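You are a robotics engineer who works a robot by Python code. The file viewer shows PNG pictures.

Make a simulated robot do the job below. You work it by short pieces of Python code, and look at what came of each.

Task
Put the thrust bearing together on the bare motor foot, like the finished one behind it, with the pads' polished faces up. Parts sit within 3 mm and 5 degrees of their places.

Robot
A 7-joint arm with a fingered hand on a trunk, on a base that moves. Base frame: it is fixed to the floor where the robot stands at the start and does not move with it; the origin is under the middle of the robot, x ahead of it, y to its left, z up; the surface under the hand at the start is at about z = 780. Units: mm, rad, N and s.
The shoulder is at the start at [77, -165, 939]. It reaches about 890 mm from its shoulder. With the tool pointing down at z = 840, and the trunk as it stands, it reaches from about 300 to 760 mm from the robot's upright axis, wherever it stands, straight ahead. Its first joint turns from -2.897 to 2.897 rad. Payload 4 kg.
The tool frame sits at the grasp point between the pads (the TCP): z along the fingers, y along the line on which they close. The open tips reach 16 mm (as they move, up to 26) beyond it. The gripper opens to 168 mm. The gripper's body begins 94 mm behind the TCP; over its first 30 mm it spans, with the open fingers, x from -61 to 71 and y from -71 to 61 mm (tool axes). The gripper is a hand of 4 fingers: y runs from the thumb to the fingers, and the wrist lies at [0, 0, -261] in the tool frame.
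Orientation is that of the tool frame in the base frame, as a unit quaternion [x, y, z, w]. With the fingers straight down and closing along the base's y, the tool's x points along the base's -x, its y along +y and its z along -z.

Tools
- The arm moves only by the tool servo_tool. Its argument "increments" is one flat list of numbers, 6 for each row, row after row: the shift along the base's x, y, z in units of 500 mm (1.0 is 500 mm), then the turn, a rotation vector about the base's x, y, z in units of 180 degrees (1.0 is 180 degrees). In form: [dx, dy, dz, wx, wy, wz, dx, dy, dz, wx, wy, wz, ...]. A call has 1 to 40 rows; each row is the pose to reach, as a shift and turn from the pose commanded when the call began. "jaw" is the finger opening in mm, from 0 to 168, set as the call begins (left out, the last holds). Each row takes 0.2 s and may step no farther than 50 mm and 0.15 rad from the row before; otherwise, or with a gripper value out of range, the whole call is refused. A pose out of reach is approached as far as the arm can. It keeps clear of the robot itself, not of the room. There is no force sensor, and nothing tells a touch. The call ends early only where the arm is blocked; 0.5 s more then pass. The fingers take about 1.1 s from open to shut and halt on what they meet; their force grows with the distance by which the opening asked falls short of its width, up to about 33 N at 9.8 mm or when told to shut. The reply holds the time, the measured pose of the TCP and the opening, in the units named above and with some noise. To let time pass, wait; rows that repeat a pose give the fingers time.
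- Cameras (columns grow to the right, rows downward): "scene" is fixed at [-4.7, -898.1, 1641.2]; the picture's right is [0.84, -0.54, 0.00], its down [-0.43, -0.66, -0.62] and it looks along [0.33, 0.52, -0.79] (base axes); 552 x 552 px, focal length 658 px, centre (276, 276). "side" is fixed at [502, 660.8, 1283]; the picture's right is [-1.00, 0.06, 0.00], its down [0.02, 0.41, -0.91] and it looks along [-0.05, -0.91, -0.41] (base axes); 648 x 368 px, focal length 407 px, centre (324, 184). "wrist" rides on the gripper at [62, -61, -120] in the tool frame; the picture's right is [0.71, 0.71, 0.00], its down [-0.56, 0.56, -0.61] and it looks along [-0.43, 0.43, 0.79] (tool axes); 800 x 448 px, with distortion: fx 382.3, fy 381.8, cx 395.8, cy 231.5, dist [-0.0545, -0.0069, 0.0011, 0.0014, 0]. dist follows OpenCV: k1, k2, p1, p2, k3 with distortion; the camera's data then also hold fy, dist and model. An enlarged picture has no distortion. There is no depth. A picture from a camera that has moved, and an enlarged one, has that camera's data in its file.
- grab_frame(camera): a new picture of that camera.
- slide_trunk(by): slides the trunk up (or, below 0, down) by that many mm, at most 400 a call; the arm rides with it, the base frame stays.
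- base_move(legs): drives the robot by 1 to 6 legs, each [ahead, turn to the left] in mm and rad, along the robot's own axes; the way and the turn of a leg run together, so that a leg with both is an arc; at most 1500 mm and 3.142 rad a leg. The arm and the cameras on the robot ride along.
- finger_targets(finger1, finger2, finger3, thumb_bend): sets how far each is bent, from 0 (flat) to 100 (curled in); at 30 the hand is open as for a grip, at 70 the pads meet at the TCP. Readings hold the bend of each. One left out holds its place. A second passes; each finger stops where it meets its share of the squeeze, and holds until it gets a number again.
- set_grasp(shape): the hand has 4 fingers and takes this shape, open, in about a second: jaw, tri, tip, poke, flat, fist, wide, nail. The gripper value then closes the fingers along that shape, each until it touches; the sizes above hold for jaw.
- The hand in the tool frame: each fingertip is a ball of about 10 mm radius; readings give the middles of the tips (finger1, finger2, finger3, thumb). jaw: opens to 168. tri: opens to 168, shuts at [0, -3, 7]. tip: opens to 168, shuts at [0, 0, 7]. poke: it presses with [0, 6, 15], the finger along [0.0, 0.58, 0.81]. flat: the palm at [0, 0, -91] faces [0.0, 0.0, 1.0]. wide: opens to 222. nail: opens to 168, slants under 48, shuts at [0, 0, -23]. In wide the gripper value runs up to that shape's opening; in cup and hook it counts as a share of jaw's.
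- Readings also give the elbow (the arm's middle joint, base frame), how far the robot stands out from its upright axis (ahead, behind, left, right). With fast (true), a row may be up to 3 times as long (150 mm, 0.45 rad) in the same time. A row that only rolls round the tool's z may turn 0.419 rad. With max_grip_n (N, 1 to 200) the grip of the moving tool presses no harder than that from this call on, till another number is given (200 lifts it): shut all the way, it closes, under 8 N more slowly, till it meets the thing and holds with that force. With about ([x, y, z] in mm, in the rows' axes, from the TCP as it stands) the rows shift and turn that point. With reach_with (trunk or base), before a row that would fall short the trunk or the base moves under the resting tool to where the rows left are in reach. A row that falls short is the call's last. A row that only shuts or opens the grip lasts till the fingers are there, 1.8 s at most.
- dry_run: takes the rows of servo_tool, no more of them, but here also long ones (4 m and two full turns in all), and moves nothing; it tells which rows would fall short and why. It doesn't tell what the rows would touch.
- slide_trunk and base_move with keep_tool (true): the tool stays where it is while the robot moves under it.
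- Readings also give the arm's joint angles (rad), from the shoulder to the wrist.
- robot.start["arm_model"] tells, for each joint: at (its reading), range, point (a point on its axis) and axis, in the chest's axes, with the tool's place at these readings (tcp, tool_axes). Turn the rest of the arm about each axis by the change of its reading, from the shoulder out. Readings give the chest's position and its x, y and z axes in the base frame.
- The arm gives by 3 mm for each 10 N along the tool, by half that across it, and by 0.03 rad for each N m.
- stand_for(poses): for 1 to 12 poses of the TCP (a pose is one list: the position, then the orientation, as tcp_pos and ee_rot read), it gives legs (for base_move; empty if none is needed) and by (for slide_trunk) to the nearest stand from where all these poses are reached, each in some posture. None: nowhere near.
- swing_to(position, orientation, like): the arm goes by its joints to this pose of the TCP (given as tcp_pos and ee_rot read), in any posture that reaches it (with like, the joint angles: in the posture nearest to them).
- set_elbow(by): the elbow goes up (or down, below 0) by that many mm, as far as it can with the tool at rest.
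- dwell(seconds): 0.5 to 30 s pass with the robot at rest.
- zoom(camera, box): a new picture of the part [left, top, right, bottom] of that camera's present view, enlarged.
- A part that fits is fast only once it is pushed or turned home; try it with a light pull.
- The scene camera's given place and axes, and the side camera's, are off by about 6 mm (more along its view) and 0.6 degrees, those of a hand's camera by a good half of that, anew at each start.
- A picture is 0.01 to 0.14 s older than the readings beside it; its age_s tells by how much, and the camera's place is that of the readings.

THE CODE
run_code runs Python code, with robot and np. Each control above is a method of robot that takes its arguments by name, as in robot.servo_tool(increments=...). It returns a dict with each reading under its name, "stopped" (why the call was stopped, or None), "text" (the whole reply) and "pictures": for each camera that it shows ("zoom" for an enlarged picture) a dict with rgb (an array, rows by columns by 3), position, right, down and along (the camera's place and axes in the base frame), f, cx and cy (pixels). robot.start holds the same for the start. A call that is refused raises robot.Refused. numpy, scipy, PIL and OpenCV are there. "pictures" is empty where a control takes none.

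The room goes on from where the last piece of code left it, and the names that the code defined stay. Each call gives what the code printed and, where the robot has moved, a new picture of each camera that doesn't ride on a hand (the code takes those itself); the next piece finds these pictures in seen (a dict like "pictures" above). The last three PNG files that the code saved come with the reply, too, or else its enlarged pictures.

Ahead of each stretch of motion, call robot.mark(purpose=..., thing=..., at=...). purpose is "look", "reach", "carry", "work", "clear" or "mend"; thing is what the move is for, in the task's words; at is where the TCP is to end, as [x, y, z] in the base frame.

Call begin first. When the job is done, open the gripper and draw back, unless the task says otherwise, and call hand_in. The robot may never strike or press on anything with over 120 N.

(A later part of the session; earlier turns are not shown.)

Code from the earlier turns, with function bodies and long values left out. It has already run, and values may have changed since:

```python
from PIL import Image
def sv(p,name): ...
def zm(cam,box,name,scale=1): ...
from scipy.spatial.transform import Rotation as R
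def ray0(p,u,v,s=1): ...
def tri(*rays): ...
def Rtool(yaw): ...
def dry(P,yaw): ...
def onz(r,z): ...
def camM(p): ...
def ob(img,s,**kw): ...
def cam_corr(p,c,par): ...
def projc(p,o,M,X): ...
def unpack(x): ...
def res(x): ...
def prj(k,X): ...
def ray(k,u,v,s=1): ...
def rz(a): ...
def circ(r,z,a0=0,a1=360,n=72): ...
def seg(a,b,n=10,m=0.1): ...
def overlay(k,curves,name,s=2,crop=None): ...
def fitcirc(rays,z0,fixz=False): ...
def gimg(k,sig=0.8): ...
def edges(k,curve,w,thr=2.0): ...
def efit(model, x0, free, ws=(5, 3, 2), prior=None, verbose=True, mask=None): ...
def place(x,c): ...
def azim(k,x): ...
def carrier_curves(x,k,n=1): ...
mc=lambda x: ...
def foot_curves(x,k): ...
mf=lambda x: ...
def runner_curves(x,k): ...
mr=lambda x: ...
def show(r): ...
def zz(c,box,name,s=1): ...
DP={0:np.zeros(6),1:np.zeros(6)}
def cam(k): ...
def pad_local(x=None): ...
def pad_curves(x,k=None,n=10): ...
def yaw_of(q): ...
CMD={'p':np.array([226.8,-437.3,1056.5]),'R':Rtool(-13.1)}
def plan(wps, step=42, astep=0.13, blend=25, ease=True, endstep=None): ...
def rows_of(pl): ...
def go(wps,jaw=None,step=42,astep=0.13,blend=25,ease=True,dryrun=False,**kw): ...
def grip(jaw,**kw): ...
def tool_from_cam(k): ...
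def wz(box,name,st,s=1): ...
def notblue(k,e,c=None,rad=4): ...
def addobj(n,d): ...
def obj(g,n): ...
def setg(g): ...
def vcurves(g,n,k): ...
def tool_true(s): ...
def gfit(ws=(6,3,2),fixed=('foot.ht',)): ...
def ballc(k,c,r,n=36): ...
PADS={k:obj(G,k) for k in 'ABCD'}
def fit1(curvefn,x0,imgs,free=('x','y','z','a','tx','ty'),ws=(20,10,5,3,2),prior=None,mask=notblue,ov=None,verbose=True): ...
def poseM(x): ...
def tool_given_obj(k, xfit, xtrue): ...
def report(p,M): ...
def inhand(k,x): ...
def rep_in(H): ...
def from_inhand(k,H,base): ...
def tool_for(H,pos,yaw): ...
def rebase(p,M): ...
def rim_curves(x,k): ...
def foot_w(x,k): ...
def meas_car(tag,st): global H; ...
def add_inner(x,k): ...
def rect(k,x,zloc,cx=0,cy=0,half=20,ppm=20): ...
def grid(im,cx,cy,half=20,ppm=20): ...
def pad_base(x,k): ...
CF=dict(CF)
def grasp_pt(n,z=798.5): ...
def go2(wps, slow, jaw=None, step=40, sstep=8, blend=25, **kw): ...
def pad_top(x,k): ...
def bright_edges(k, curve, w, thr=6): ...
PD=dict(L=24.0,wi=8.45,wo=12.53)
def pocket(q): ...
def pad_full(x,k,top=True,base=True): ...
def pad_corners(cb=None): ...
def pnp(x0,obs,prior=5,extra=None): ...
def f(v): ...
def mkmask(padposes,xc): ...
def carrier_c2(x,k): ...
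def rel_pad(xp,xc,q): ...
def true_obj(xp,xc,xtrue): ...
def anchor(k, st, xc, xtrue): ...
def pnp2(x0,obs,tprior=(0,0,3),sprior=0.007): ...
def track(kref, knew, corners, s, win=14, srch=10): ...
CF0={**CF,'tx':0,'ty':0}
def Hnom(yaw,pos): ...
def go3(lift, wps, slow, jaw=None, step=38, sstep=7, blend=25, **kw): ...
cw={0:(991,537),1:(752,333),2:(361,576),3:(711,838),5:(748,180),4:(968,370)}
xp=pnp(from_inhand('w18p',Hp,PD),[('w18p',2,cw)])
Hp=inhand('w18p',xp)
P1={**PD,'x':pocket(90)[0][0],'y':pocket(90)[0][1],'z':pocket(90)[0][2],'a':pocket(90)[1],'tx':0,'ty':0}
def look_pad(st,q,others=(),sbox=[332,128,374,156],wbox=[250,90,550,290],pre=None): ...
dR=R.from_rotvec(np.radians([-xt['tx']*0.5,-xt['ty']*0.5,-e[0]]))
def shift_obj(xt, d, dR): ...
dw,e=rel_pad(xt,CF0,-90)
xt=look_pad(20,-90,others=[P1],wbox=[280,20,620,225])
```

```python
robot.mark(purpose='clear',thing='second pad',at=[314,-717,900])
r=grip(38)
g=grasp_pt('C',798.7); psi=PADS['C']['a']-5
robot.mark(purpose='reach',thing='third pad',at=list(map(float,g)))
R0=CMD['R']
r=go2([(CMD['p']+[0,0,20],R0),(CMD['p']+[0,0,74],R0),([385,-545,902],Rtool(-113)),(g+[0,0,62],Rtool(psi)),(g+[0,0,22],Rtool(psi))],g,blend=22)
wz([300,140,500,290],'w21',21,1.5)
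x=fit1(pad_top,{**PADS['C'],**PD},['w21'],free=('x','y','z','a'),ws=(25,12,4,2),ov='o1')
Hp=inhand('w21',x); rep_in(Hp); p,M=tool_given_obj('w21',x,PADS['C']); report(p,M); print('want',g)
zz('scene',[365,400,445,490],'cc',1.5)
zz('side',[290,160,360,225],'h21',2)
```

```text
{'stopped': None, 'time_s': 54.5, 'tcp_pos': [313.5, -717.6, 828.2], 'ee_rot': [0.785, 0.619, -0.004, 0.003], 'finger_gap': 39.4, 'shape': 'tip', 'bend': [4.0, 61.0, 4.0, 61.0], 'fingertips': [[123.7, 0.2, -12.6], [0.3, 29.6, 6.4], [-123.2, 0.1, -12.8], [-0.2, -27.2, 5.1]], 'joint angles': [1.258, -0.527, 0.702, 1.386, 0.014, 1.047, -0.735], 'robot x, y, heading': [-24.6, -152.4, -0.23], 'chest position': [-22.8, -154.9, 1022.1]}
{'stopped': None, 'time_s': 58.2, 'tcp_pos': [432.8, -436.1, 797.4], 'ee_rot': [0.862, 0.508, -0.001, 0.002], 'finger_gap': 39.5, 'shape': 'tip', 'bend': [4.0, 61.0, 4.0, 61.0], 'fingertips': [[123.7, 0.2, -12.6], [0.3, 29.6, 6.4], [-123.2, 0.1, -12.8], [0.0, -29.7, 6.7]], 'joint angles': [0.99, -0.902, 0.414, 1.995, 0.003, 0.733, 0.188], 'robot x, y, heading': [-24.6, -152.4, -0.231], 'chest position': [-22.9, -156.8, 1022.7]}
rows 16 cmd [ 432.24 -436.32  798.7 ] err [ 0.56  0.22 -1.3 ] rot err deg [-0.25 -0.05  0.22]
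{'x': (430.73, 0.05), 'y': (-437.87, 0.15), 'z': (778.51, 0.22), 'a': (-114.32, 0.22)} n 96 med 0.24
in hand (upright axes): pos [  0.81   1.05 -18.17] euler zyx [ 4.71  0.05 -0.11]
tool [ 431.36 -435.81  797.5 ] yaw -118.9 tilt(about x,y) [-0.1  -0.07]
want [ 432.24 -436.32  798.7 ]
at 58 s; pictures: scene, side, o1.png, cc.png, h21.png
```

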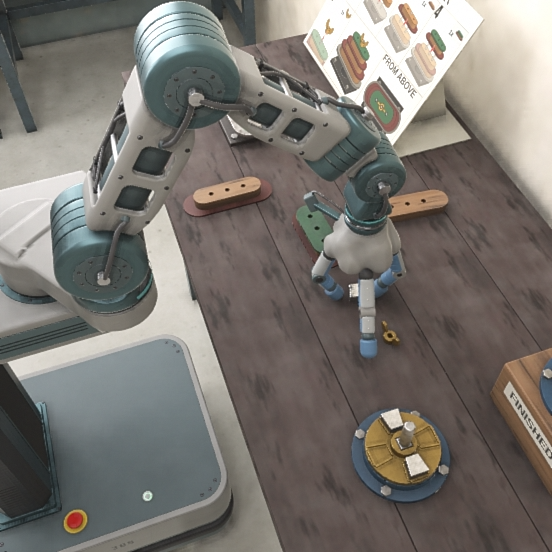

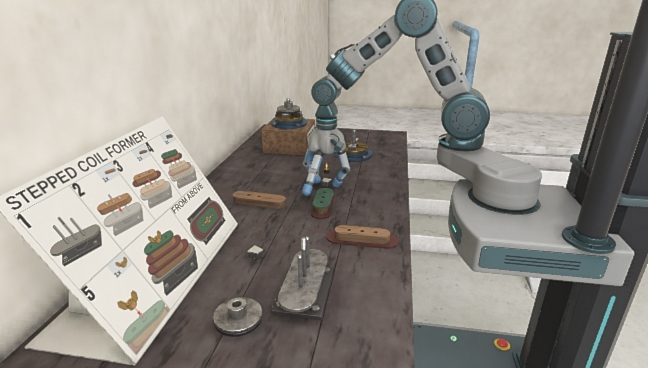

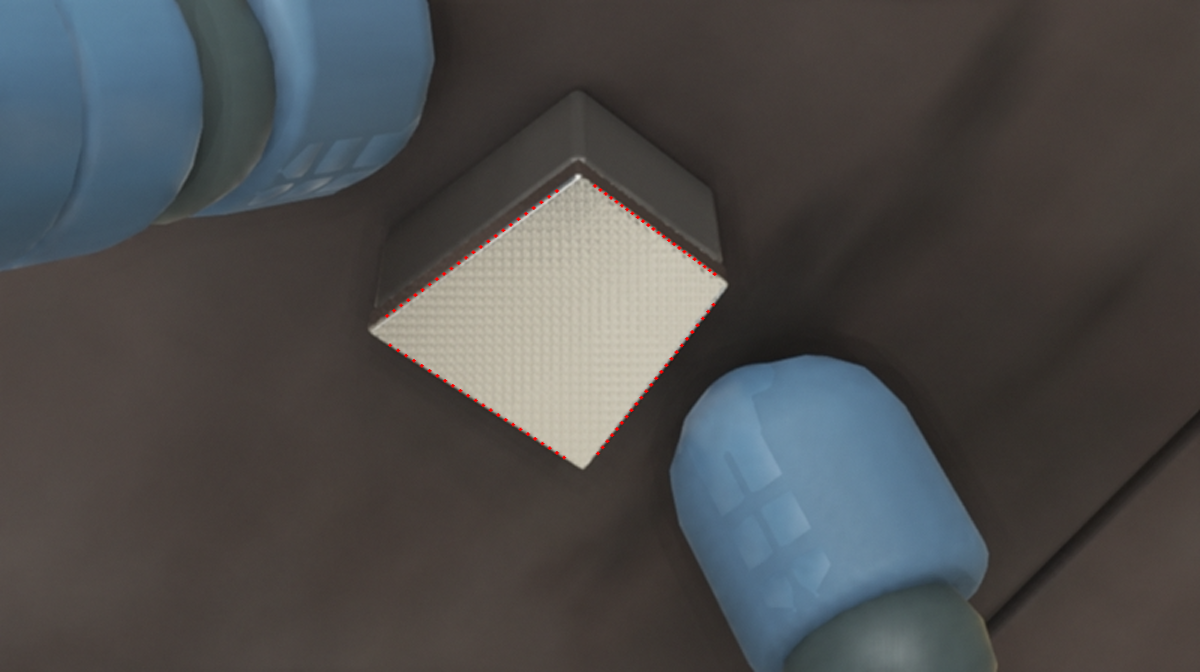

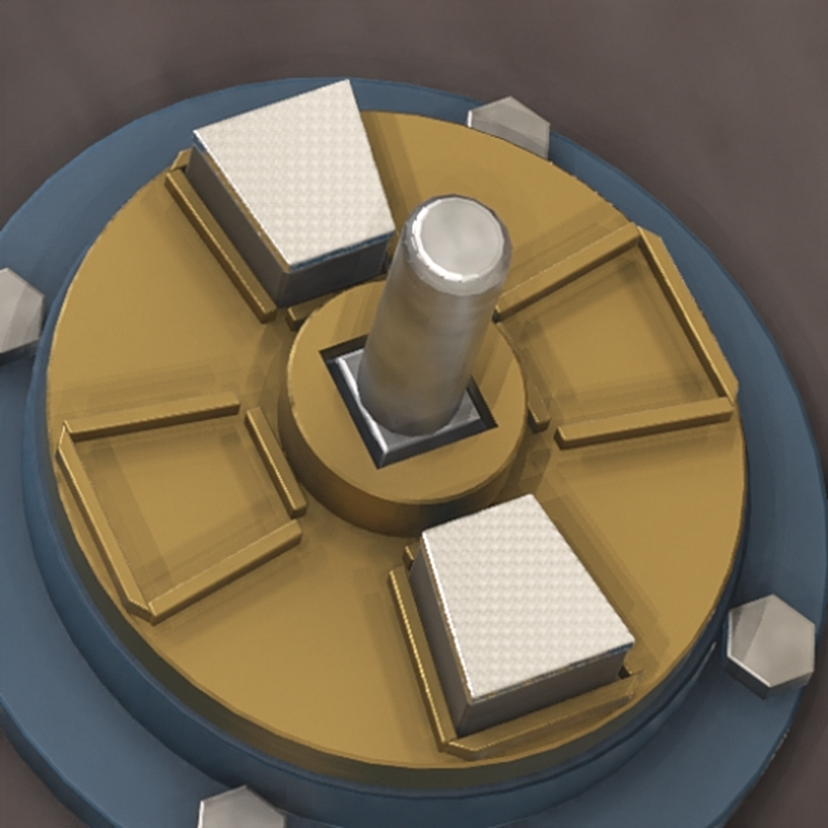

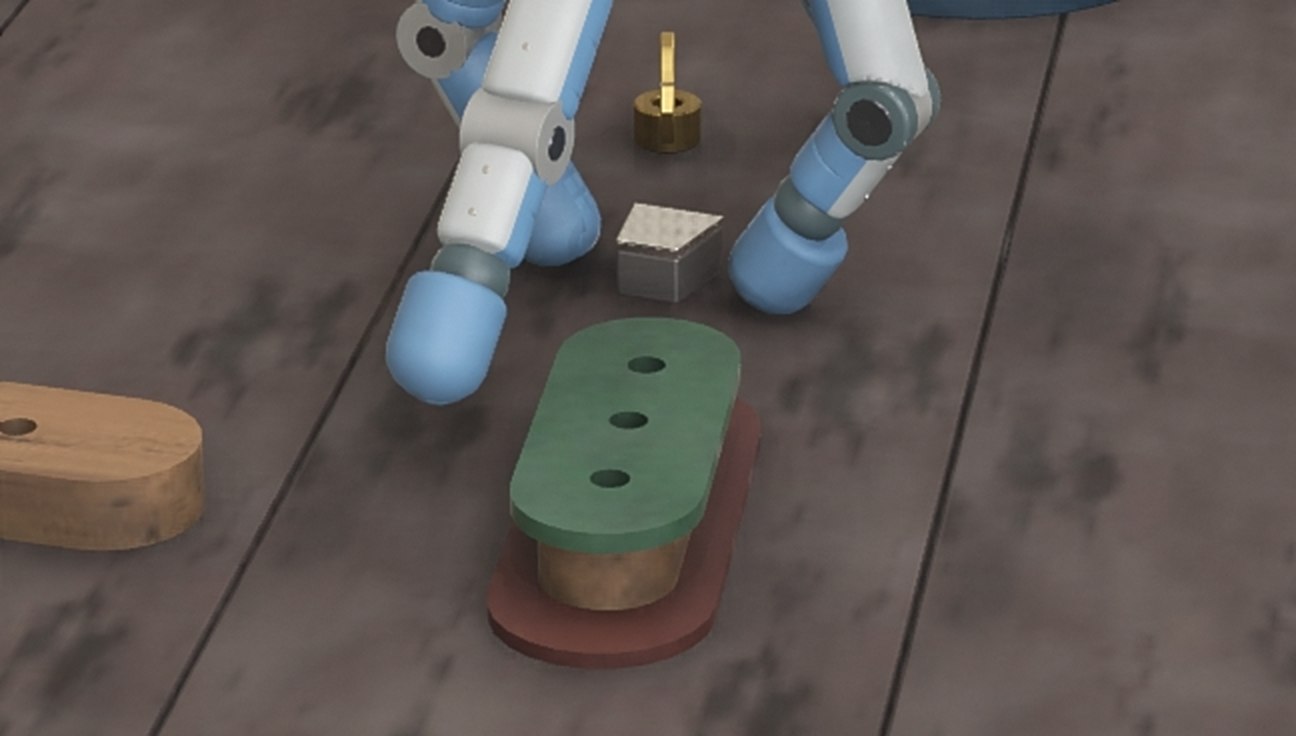

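```python
r=go([(CMD['p']+[0.6,-0.3,0.9],CMD['R'])],jaw=0,max_grip_n=10)
Hp=Hnom(4.2,[1.0,0.0,-19.0])
pk,pa=pocket(180); CMD['p']=CMD['p']+[0,0,-0.5]
pt,Rt=tool_for(Hp,pk+[0,0,7.2],pa); print(pt,yaw_of(Rt.as_quat()))
robot.mark(purpose='carry',thing='third pad',at=list(map(float,pk+[0,0,19])))
R0=CMD['R']
r=go3([1.5,6,16],[(CMD['p']+[0,0,50],R0),([395,-495,906],Rtool(-142)),([pt[0],pt[1],906],Rt),(pt+[0,0,20],Rt)],pt,blend=18)
def seated(q):
    pk,pa=pocket(q); return {**PD,'x':pk[0],'y':pk[1],'z':pk[2],'a':pa,'tx':0,'ty':0}
P2=seated(-90)
xt=look_pad(22,180,others=[P1,P2],wbox=[280,20,620,225])
```

```text
{'stopped': None, 'time_s': 58.8, 'tcp_pos': [433.1, -437.1, 799.0], 'ee_rot': [0.862, 0.508, -0.001, 0.002], 'finger_gap': 24.1, 'shape': 'tip', 'bend': [4.0, 63.0, 4.0, 65.0], 'fingertips': [[123.7, 0.2, -12.6], [-0.2, 22.6, 7.3], [-123.2, 0.1, -12.8], [-0.9, -21.2, 6.9]], 'joint angles': [0.988, -0.901, 0.415, 1.991, 0.003, 0.735, 0.188], 'robot x, y, heading': [-24.6, -152.4, -0.231], 'chest position': [-22.9, -156.8, 1022.7]}
rows 1 cmd [ 432.84 -436.62  799.6 ] err [ 0.26 -0.48 -0.6 ] rot err deg [-0.25 -0.05  0.22]
[ 288.95 -678.87  836.33] 162.56449370214222
{'stopped': None, 'time_s': 63.2, 'tcp_pos': [290.4, -679.1, 835.6], 'ee_rot': [0.989, -0.15, -0.001, 0.001], 'finger_gap': 17.9, 'shape': 'tip', 'bend': [27.0, 66.0, 28.0, 66.0], 'fingertips': [[97.0, -0.4, 5.1], [-0.5, 20.1, 6.1], [-97.3, 0.1, 4.6], [-0.2, -16.4, 6.2]], 'joint angles': [1.164, -0.401, 0.506, 1.686, 0.005, 0.948, 0.874], 'robot x, y, heading': [-24.6, -152.4, -0.23], 'chest position': [-23.5, -155.7, 1022.7]}
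rows 20 cmd [ 288.95 -678.87  836.33] err [ 1.45 -0.23 -0.73] rot err deg [-0.1   0.14  0.19]
{'x': (318.83, 0.12), 'y': (-686.27, 0.1), 'z': (801.12, 0.21), 'a': (-12.72, 0.15), 'tx': (0.01, 0.12), 'ty': (-0.71, 0.35)} n 118 med 0.56
tool [ 289.99 -678.18  835.79] yaw 162.32 tilt(about x,y) [-0.2   0.82]
pad vs pocket: radial,tangential,height [-0.61 -0.79  6.67]  yaw,pitch,roll [-0.25 -0.75  0.38]  in base [0.77 0.63 6.67]
at 63 s; pictures: scene, side, w22p.png, h22.png, o1.png
```

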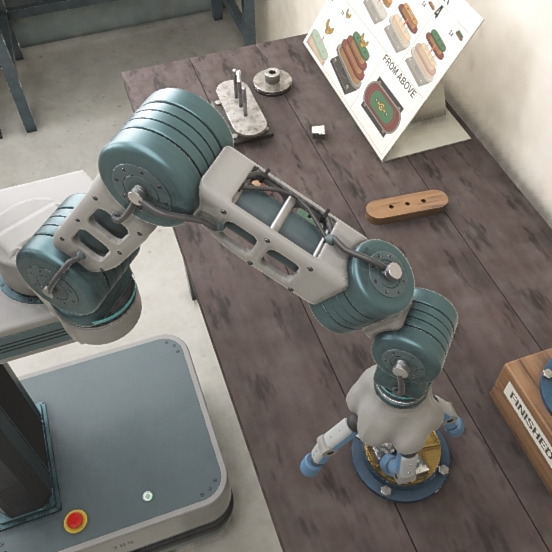

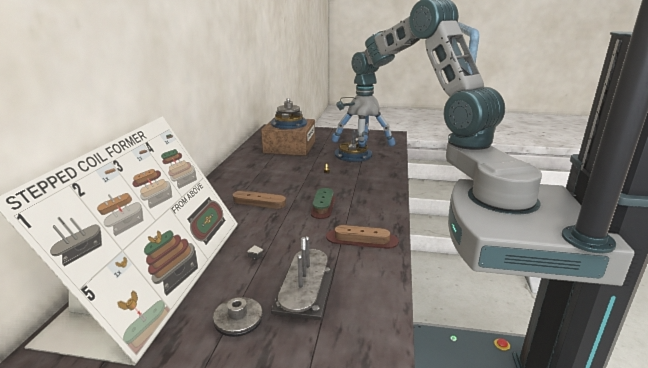

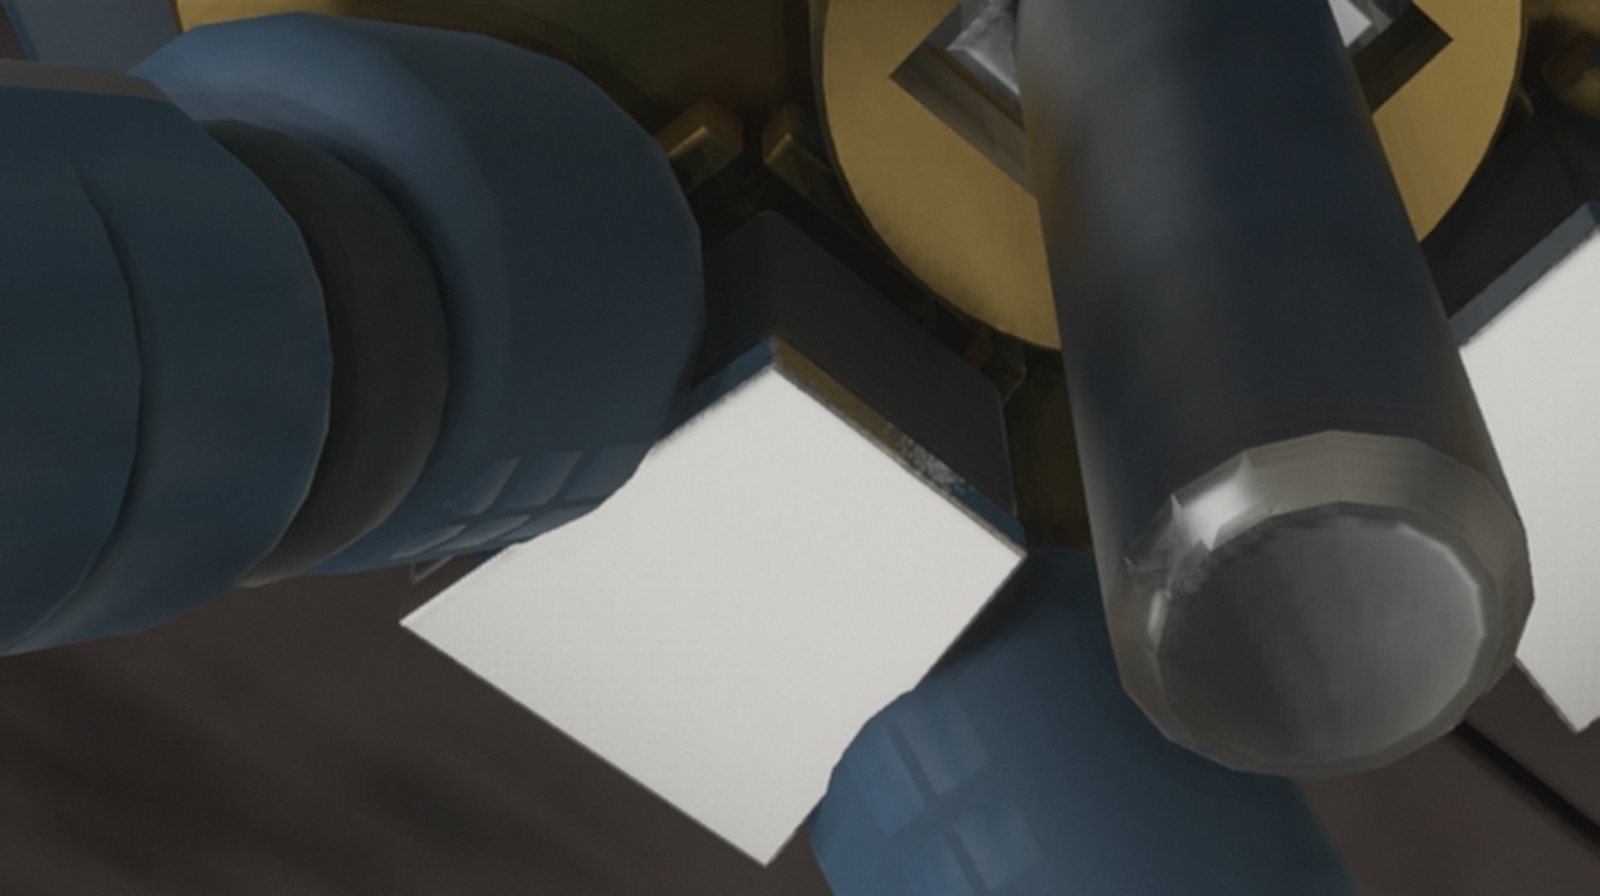

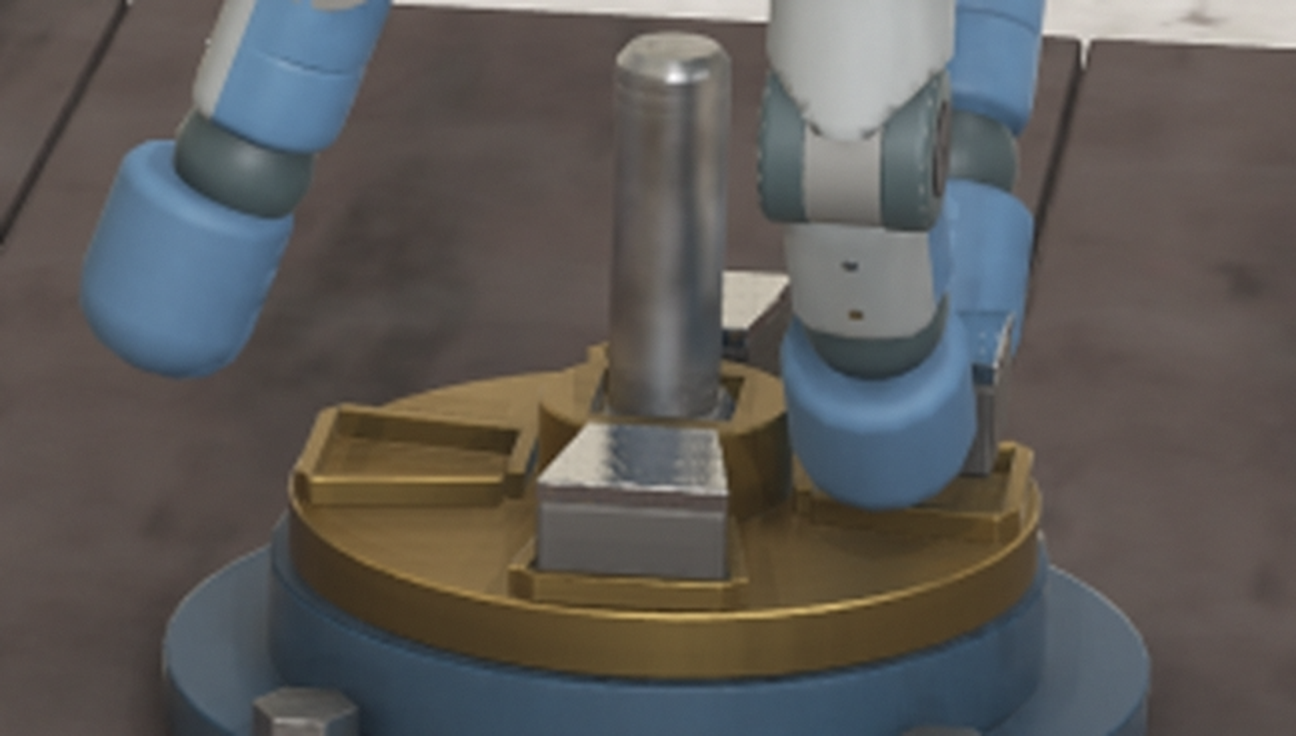

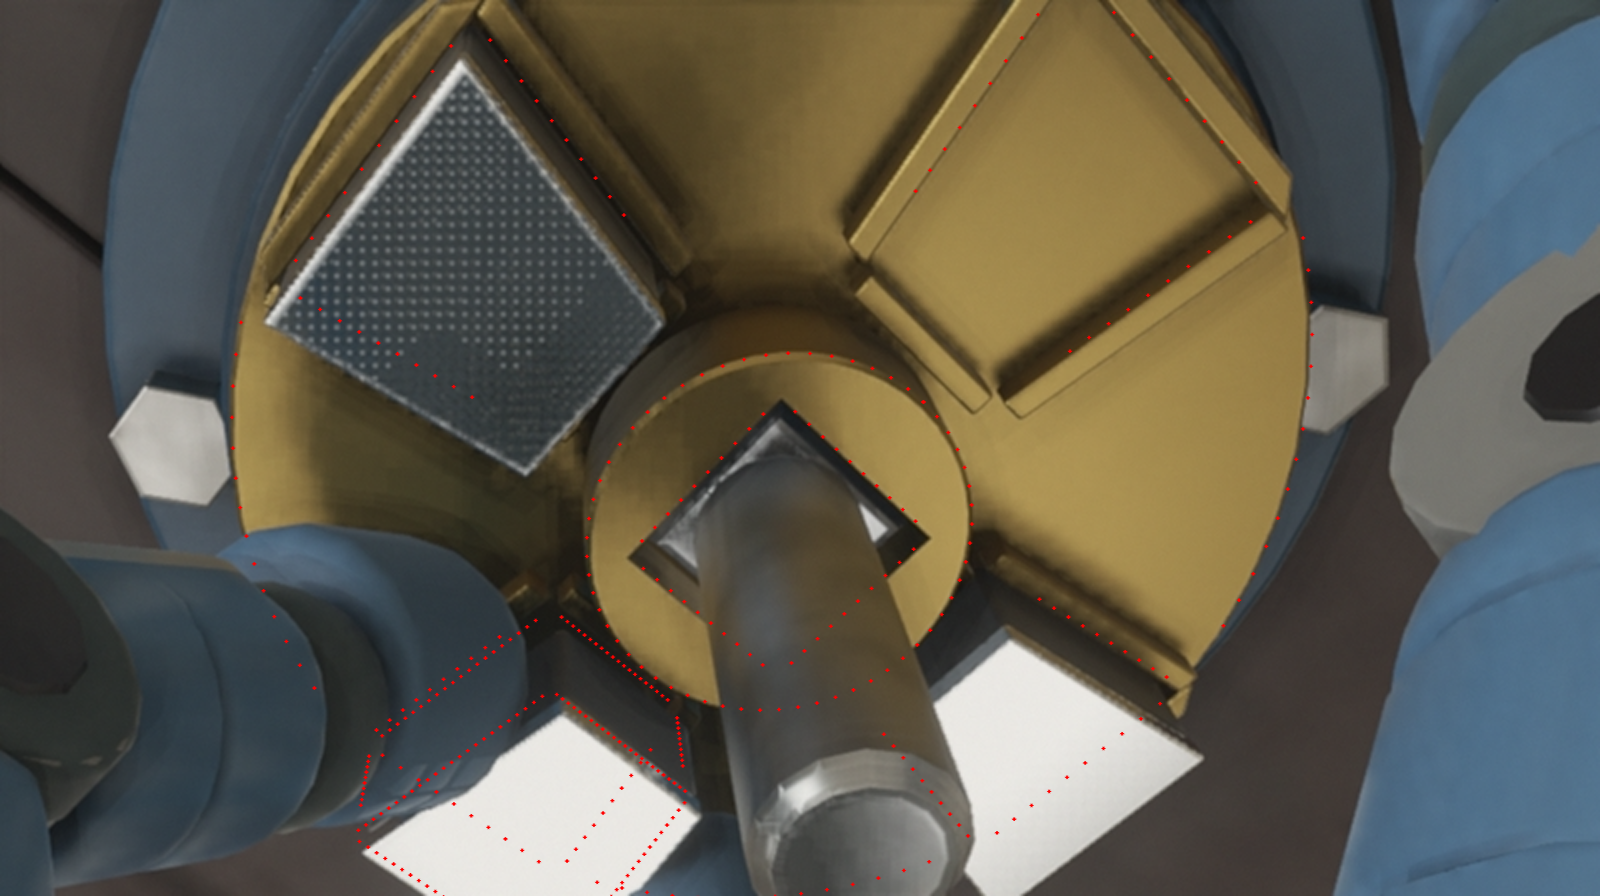

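```python
DP.pop(22,None)
cw={0:(1025,553),1:(772,365),2:(400,622),3:(765,866),5:(766,210),4:(997,387)}
xp=pnp(from_inhand('w22p',Hp,PD),[('w22p',2,cw)]); Hp=inhand('w22p',xp); rep_in(Hp)
xt=look_pad(22,180,others=[P1,P2],wbox=[280,20,620,225])
zz('side',[353,138,371,154],'h22b',2)
overlay('h22b',[place(xt,pad_corners())]+carrier_curves(CF,'h22b')[5:],'o2',2)
xt2=pnp2(xt,[('w22p',2,cw),('h22',2,{2:(997,366),3:(1014,315),6:(990,472)})]); dw,e=rel_pad(xt2,CF0,180)
```

```text
pnp [ 286.79 -679.66  816.85  166.26    0.71   -0.89] sd [0.29 0.18 0.41 0.23 0.38 0.39] max 1.12
in hand (upright axes): pos [  1.09   1.36 -17.83] euler zyx [ 3.44  0.68 -1.16]
{'x': (318.33, 0.06), 'y': (-686.63, 0.12), 'z': (800.44, 0.17), 'a': (-12.83, 0.17), 'tx': (-0.29, 0.24), 'ty': (0.02, 0.14)} n 119 med 0.51
tool [ 290.05 -678.06  836.12] yaw 162.42 tilt(about x,y) [0.09 0.08]
pad vs pocket: radial,tangential,height [-0.67  0.29  8.15]  yaw,pitch,roll [-0.92  0.67 -1.18]  in base [ 0.58 -0.43  8.15]
pnp [ 288.34 -679.08  817.83  165.79    1.23   -0.99] scale 1.0034 sd [0.16 0.11 0.18 0.22 0.35 0.36 0.  ] res [-0.3  0.4  0.6 -0.3 -0.9  0.4  0.9 -0.9  1.   0.2 -1.2 -0.2  0.3 -0.   0.6 -1.8 -0.3  1.8  0.4 -0.3  0.5]
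pad vs pocket: radial,tangential,height [-0.45  0.42  7.7 ]  yaw,pitch,roll [-0.97  0.69 -1.42]  in base [ 0.34 -0.51  7.7 ]
at 63 s; pictures: o1.png, h22b.png, o2.png
```

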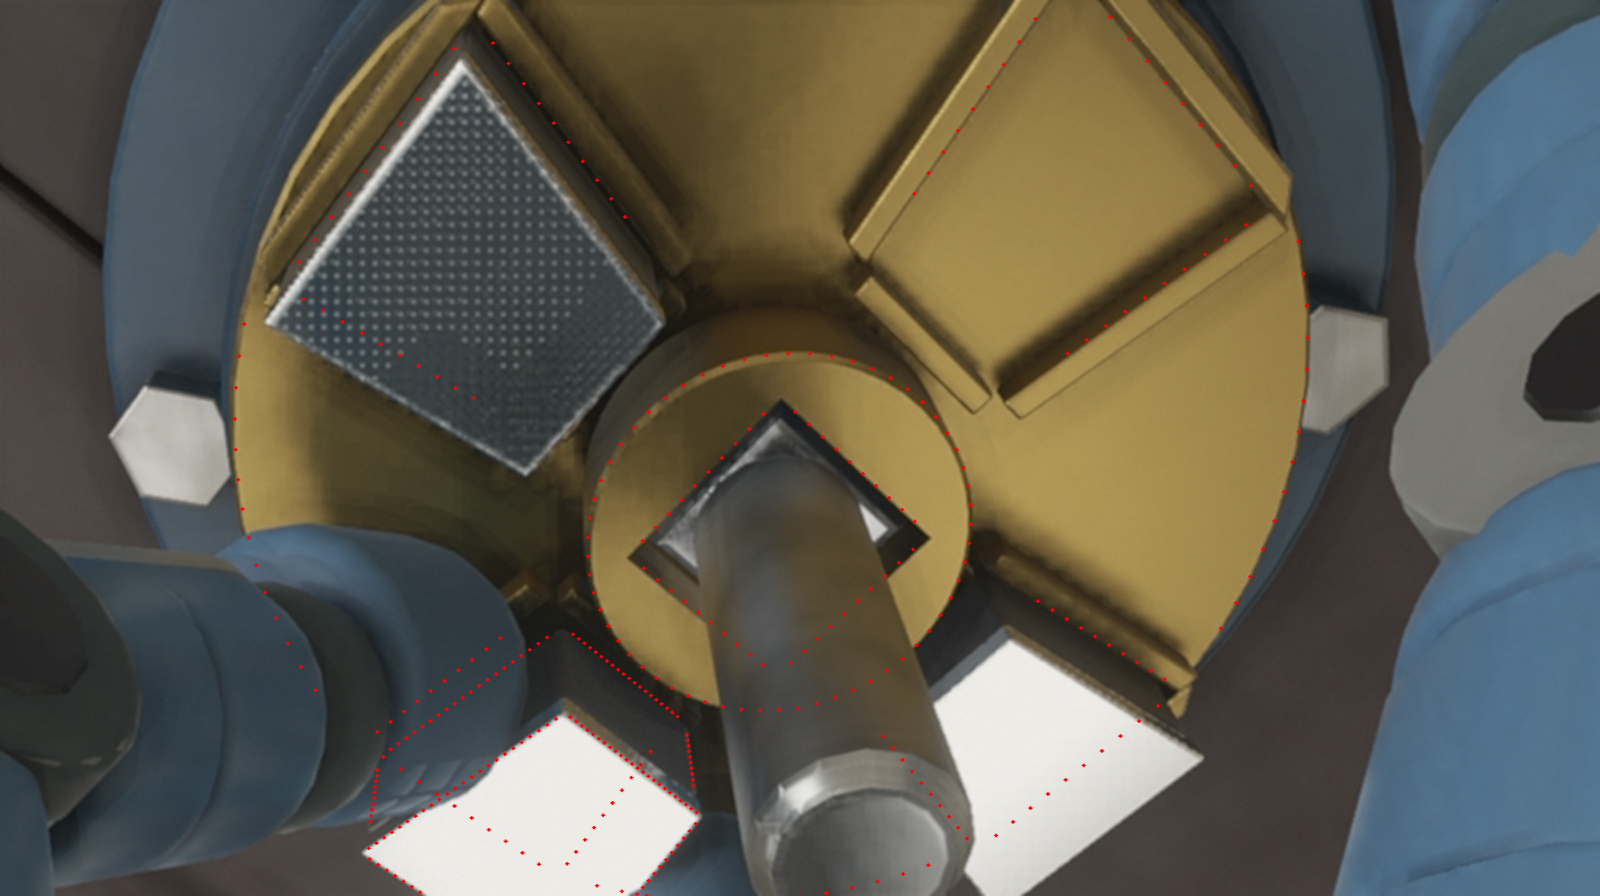

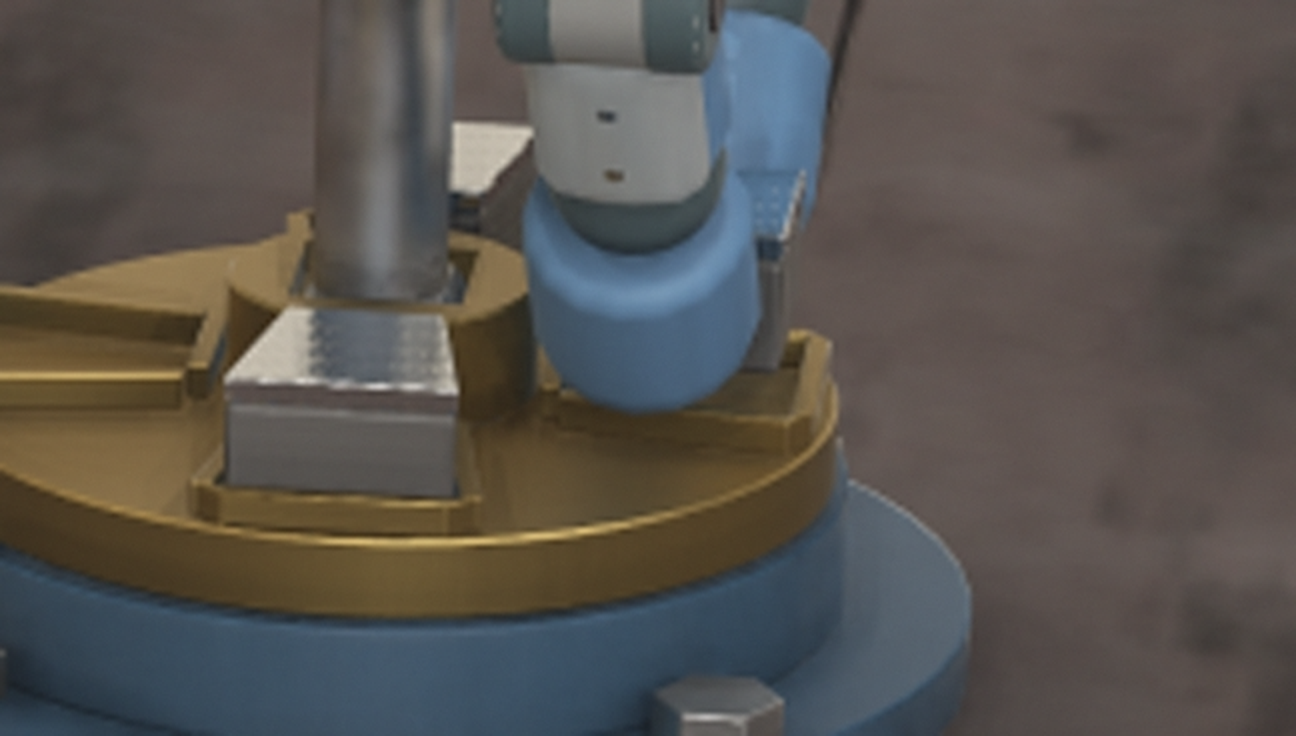

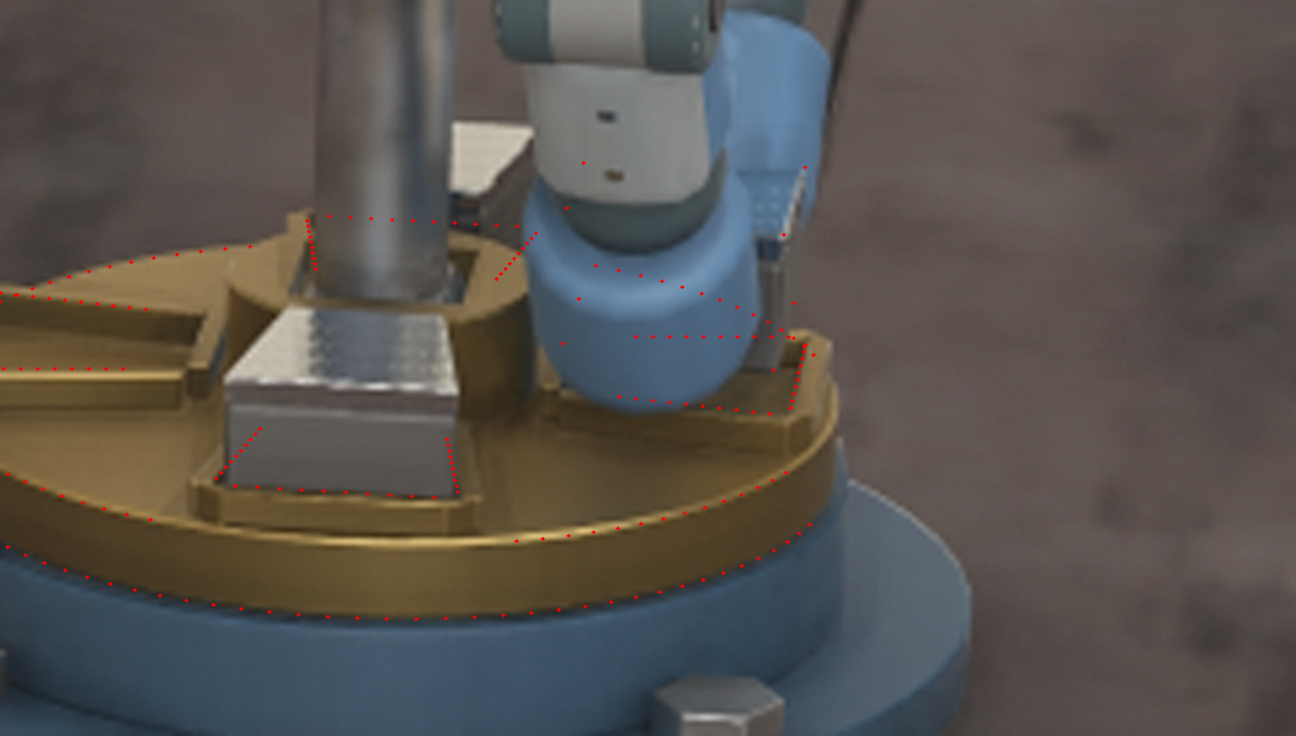

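```python
dR=R.from_rotvec(np.radians([-xt2['tx']*0.5,-xt2['ty']*0.5,0.7]))
r=go([shift_obj(xt2,np.array([-dw[0],-dw[1],-(dw[2]-5.0)]),dR)],step=2,ease=False)
xt=look_pad(23,180,others=[P1,P2],wbox=[280,20,620,225])
print(track('w22p','w23p',cw,2))
cs=track('h22','h23',{2:(997,366),3:(1014,315)},2,win=7,srch=16); print(cs)
xt2=pnp2(xt,[('w23p',2,cw),('h23',2,cs)]); dw,e=rel_pad(xt2,CF0,180)
```

```text
{'stopped': None, 'time_s': 64.0, 'tcp_pos': [289.3, -678.5, 832.9], 'ee_rot': [0.989, -0.145, -0.004, 0.008], 'finger_gap': 17.9, 'shape': 'tip', 'bend': [27.0, 66.0, 28.0, 66.0], 'fingertips': [[97.0, -0.4, 5.1], [-0.5, 20.1, 6.1], [-97.3, 0.1, 4.6], [-0.2, -16.4, 6.2]], 'joint angles': [1.162, -0.412, 0.503, 1.705, 0.026, 0.927, 0.862], 'robot x, y, heading': [-24.6, -152.4, -0.231], 'chest position': [-23.5, -155.6, 1022.7]}
rows 2 cmd [ 288.75 -678.14  833.61] err [ 0.55 -0.36 -0.71] rot err deg [-0.23  0.11  0.05]
{'x': (319.42, 0.11), 'y': (-687.08, 0.08), 'z': (800.9, 0.16), 'a': (-13.07, 0.14), 'tx': (-0.03, 0.13), 'ty': (-0.49, 0.29)} n 118 med 0.48
tool [ 290.05 -676.77  832.83] yaw 163.12 tilt(about x,y) [-0.84  0.93]
pad vs pocket: radial,tangential,height [-0.19 -0.61  4.91]  yaw,pitch,roll [-0.22  0.04 -0.09]  in base [0.32 0.55 4.91]
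{0: (np.float64(1024.8), np.float64(553.2)), 1: (np.float64(771.2), np.float64(364.8)), 2: (np.float64(399.8), np.float64(622.2)), 3: (np.float64(764.8), np.float64(866.2)), 5: (np.float64(775.2), np.float64(221.2)), 4: (np.float64(999.8), np.float64(403.8))}
{2: (np.float64(995.2), np.float64(387.2)), 3: (np.float64(1010.8), np.float64(332.8))}
pnp [ 288.53 -677.87  815.32  166.47    0.3    -0.18] scale 0.9986 sd [0.18 0.12 0.2  0.22 0.35 0.38 0.  ] res [-0.2  0.4  0.6 -0.3 -1.1  0.3  0.9 -0.8  1.   0.  -1.1 -0.3  0.6  0.6  0.6 -1.4  0.1 -0.1 -0.2]
pad vs pocket: radial,tangential,height [-0.36 -0.8   5.19]  yaw,pitch,roll [-0.29  0.1  -0.33]  in base [0.54 0.7  5.19]
at 64 s; pictures: scene, side, w23p.png, h23.png, o1.png
```

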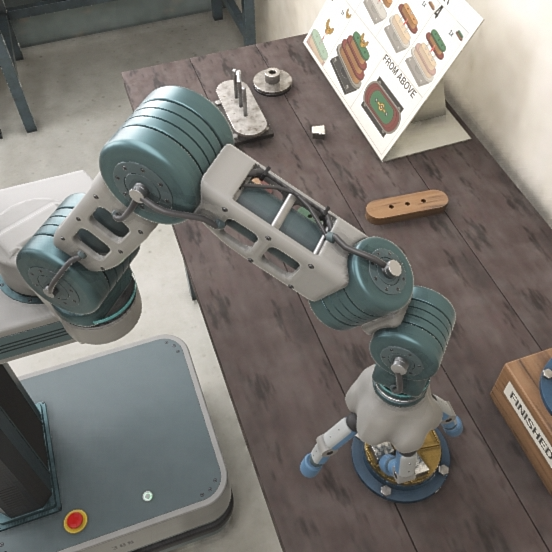

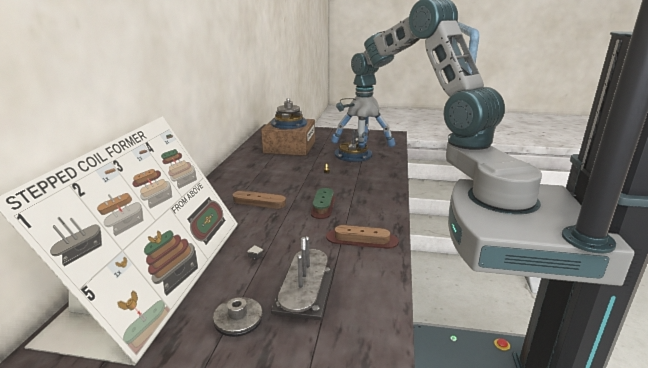

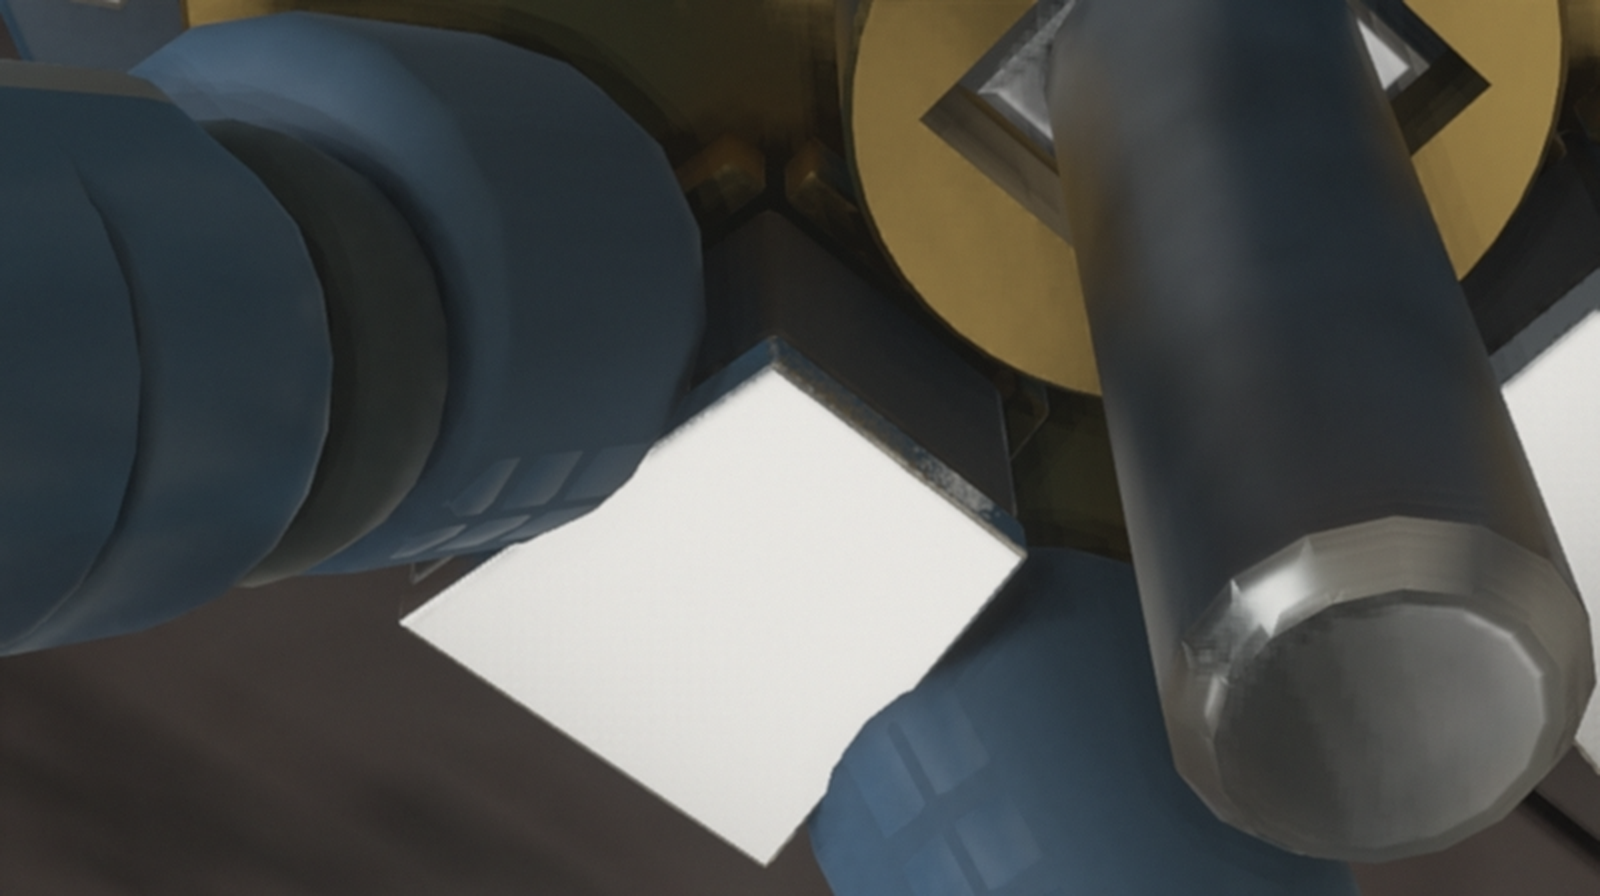

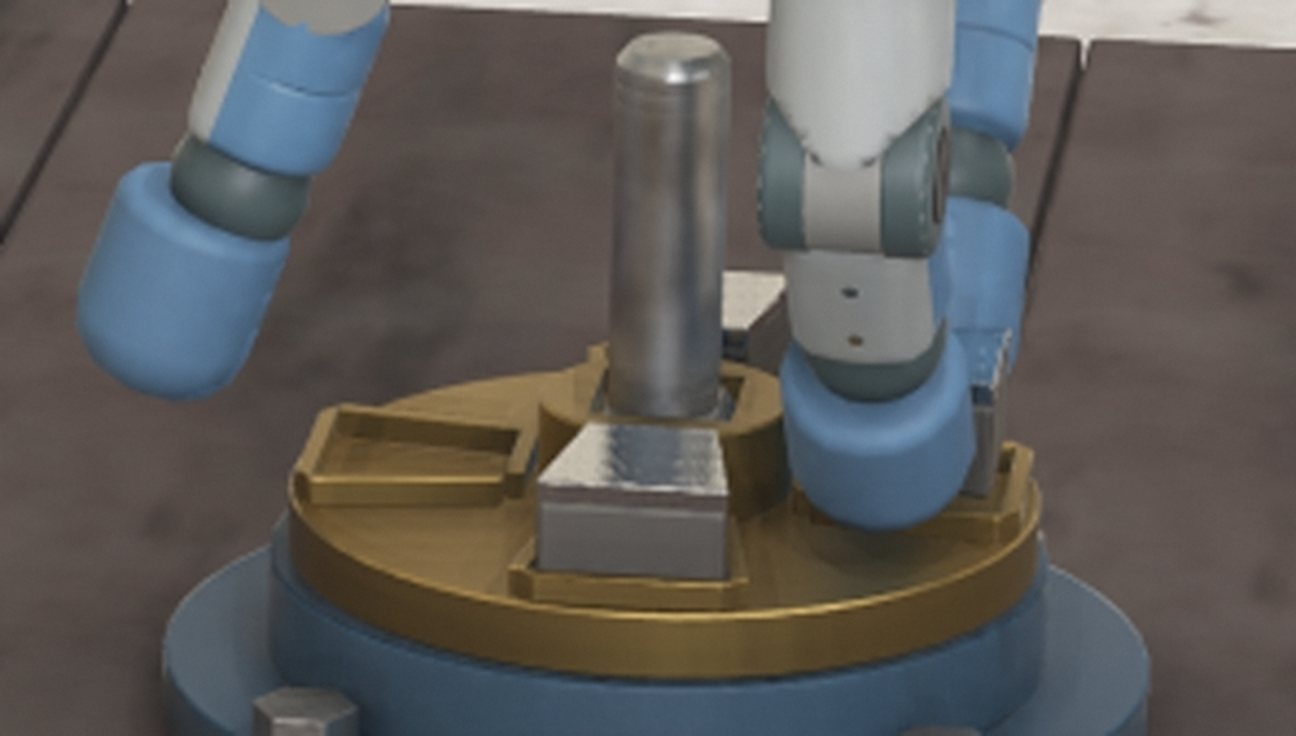

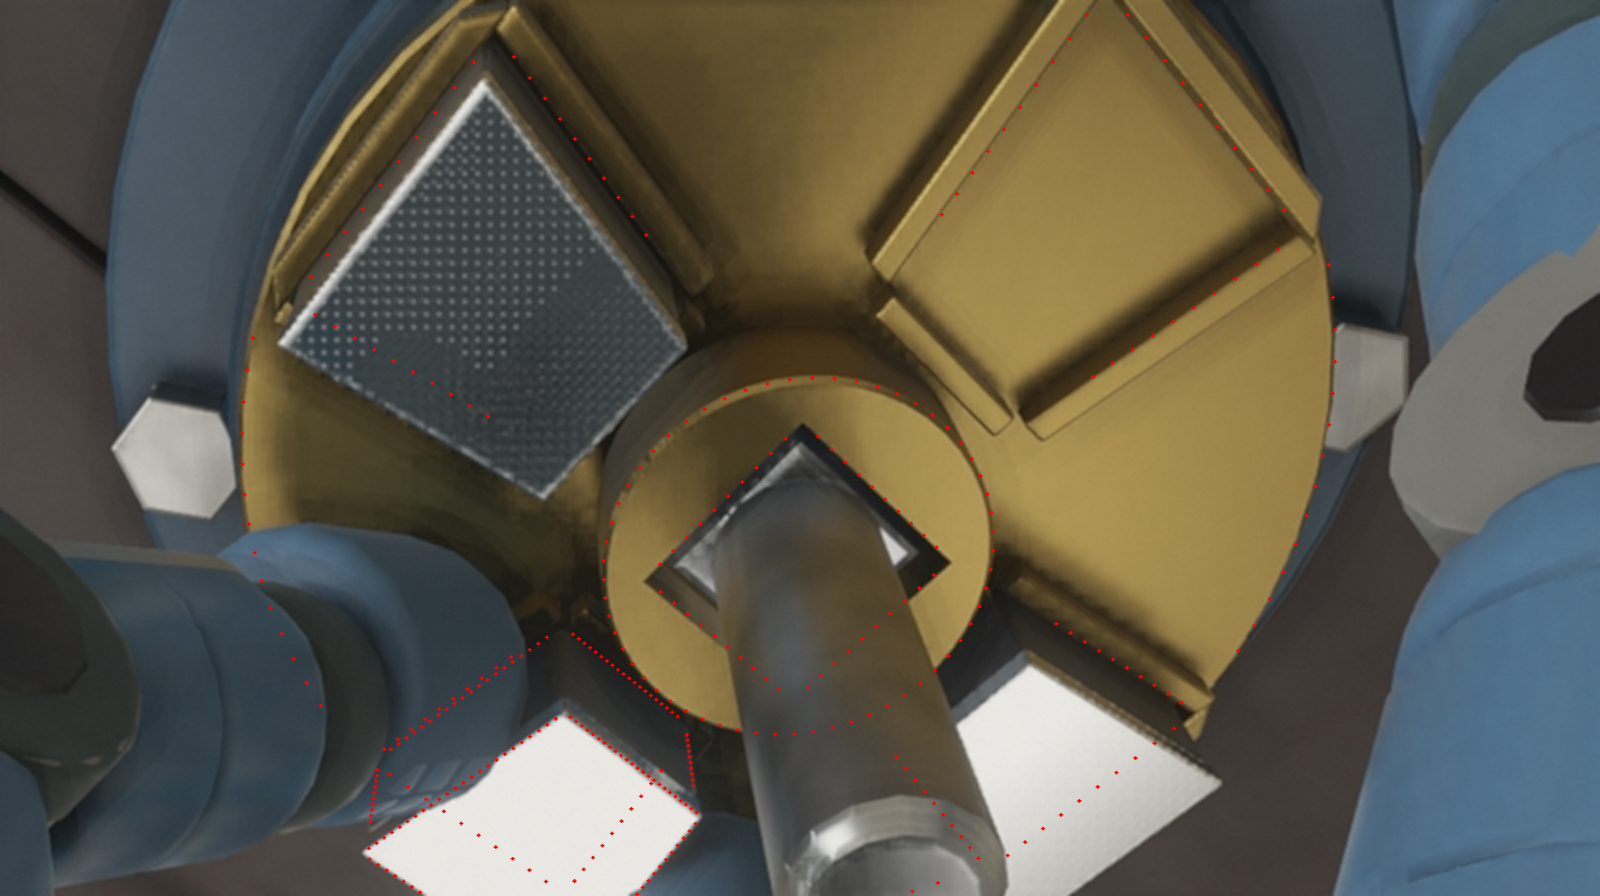

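```python
def seat_in(dx,dy,h):
    p0=CMD['p'].copy(); pl=[(p0+[dx,dy,z],np.zeros(3)) for z in (-0.2,-0.3*h,-0.65*h,-h)]
    r=robot.servo_tool(increments=rows_of(pl)); CMD['p']=pl[-1][0].copy(); show(r); print('err',np.array(r['tcp_pos'])-CMD['p']); return r
r=seat_in(-0.45,-0.62,5.0)
xt=look_pad(24,180,others=[P1,P2],wbox=[280,20,620,225])
print(track('w23p','w24p',cw,2))
```

```text
{'stopped': None, 'time_s': 65.3, 'tcp_pos': [289.0, -678.7, 828.6], 'ee_rot': [0.989, -0.145, -0.003, 0.008], 'finger_gap': 17.8, 'shape': 'tip', 'bend': [27.0, 66.0, 28.0, 66.0], 'fingertips': [[97.0, -0.4, 5.1], [-0.5, 20.1, 6.1], [-97.3, 0.1, 4.6], [-0.2, -16.4, 6.2]], 'joint angles': [1.162, -0.408, 0.513, 1.705, 0.026, 0.916, 0.862], 'robot x, y, heading': [-24.6, -152.4, -0.23], 'chest position': [-23.6, -155.5, 1022.7]}
err [ 0.7   0.06 -0.01]
{'x': (319.39, 0.06), 'y': (-685.66, 0.08), 'z': (802.33, 0.17), 'a': (-12.93, 0.14), 'tx': (-0.01, 0.12), 'ty': (0.02, 0.13)} n 126 med 0.39
tool [ 289.38 -678.04  827.07] yaw 162.96 tilt(about x,y) [-0.79  0.48]
pad vs pocket: radial,tangential,height [ 0.04  0.73 -0.87]  yaw,pitch,roll [-0.38  0.47 -0.23]  in base [-0.21 -0.7  -0.87]
{0: (np.float64(1023.8), np.float64(552.2)), 1: (np.float64(770.8), np.float64(364.8)), 2: (np.float64(398.8), np.float64(622.2)), 3: (np.float64(763.8), np.float64(866.2)), 5: (np.float64(756.2), np.float64(230.8)), 4: (np.float64(976.2), np.float64(407.8))}
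at 65 s; pictures: scene, side, w24p.png, h24.png, o1.png
```

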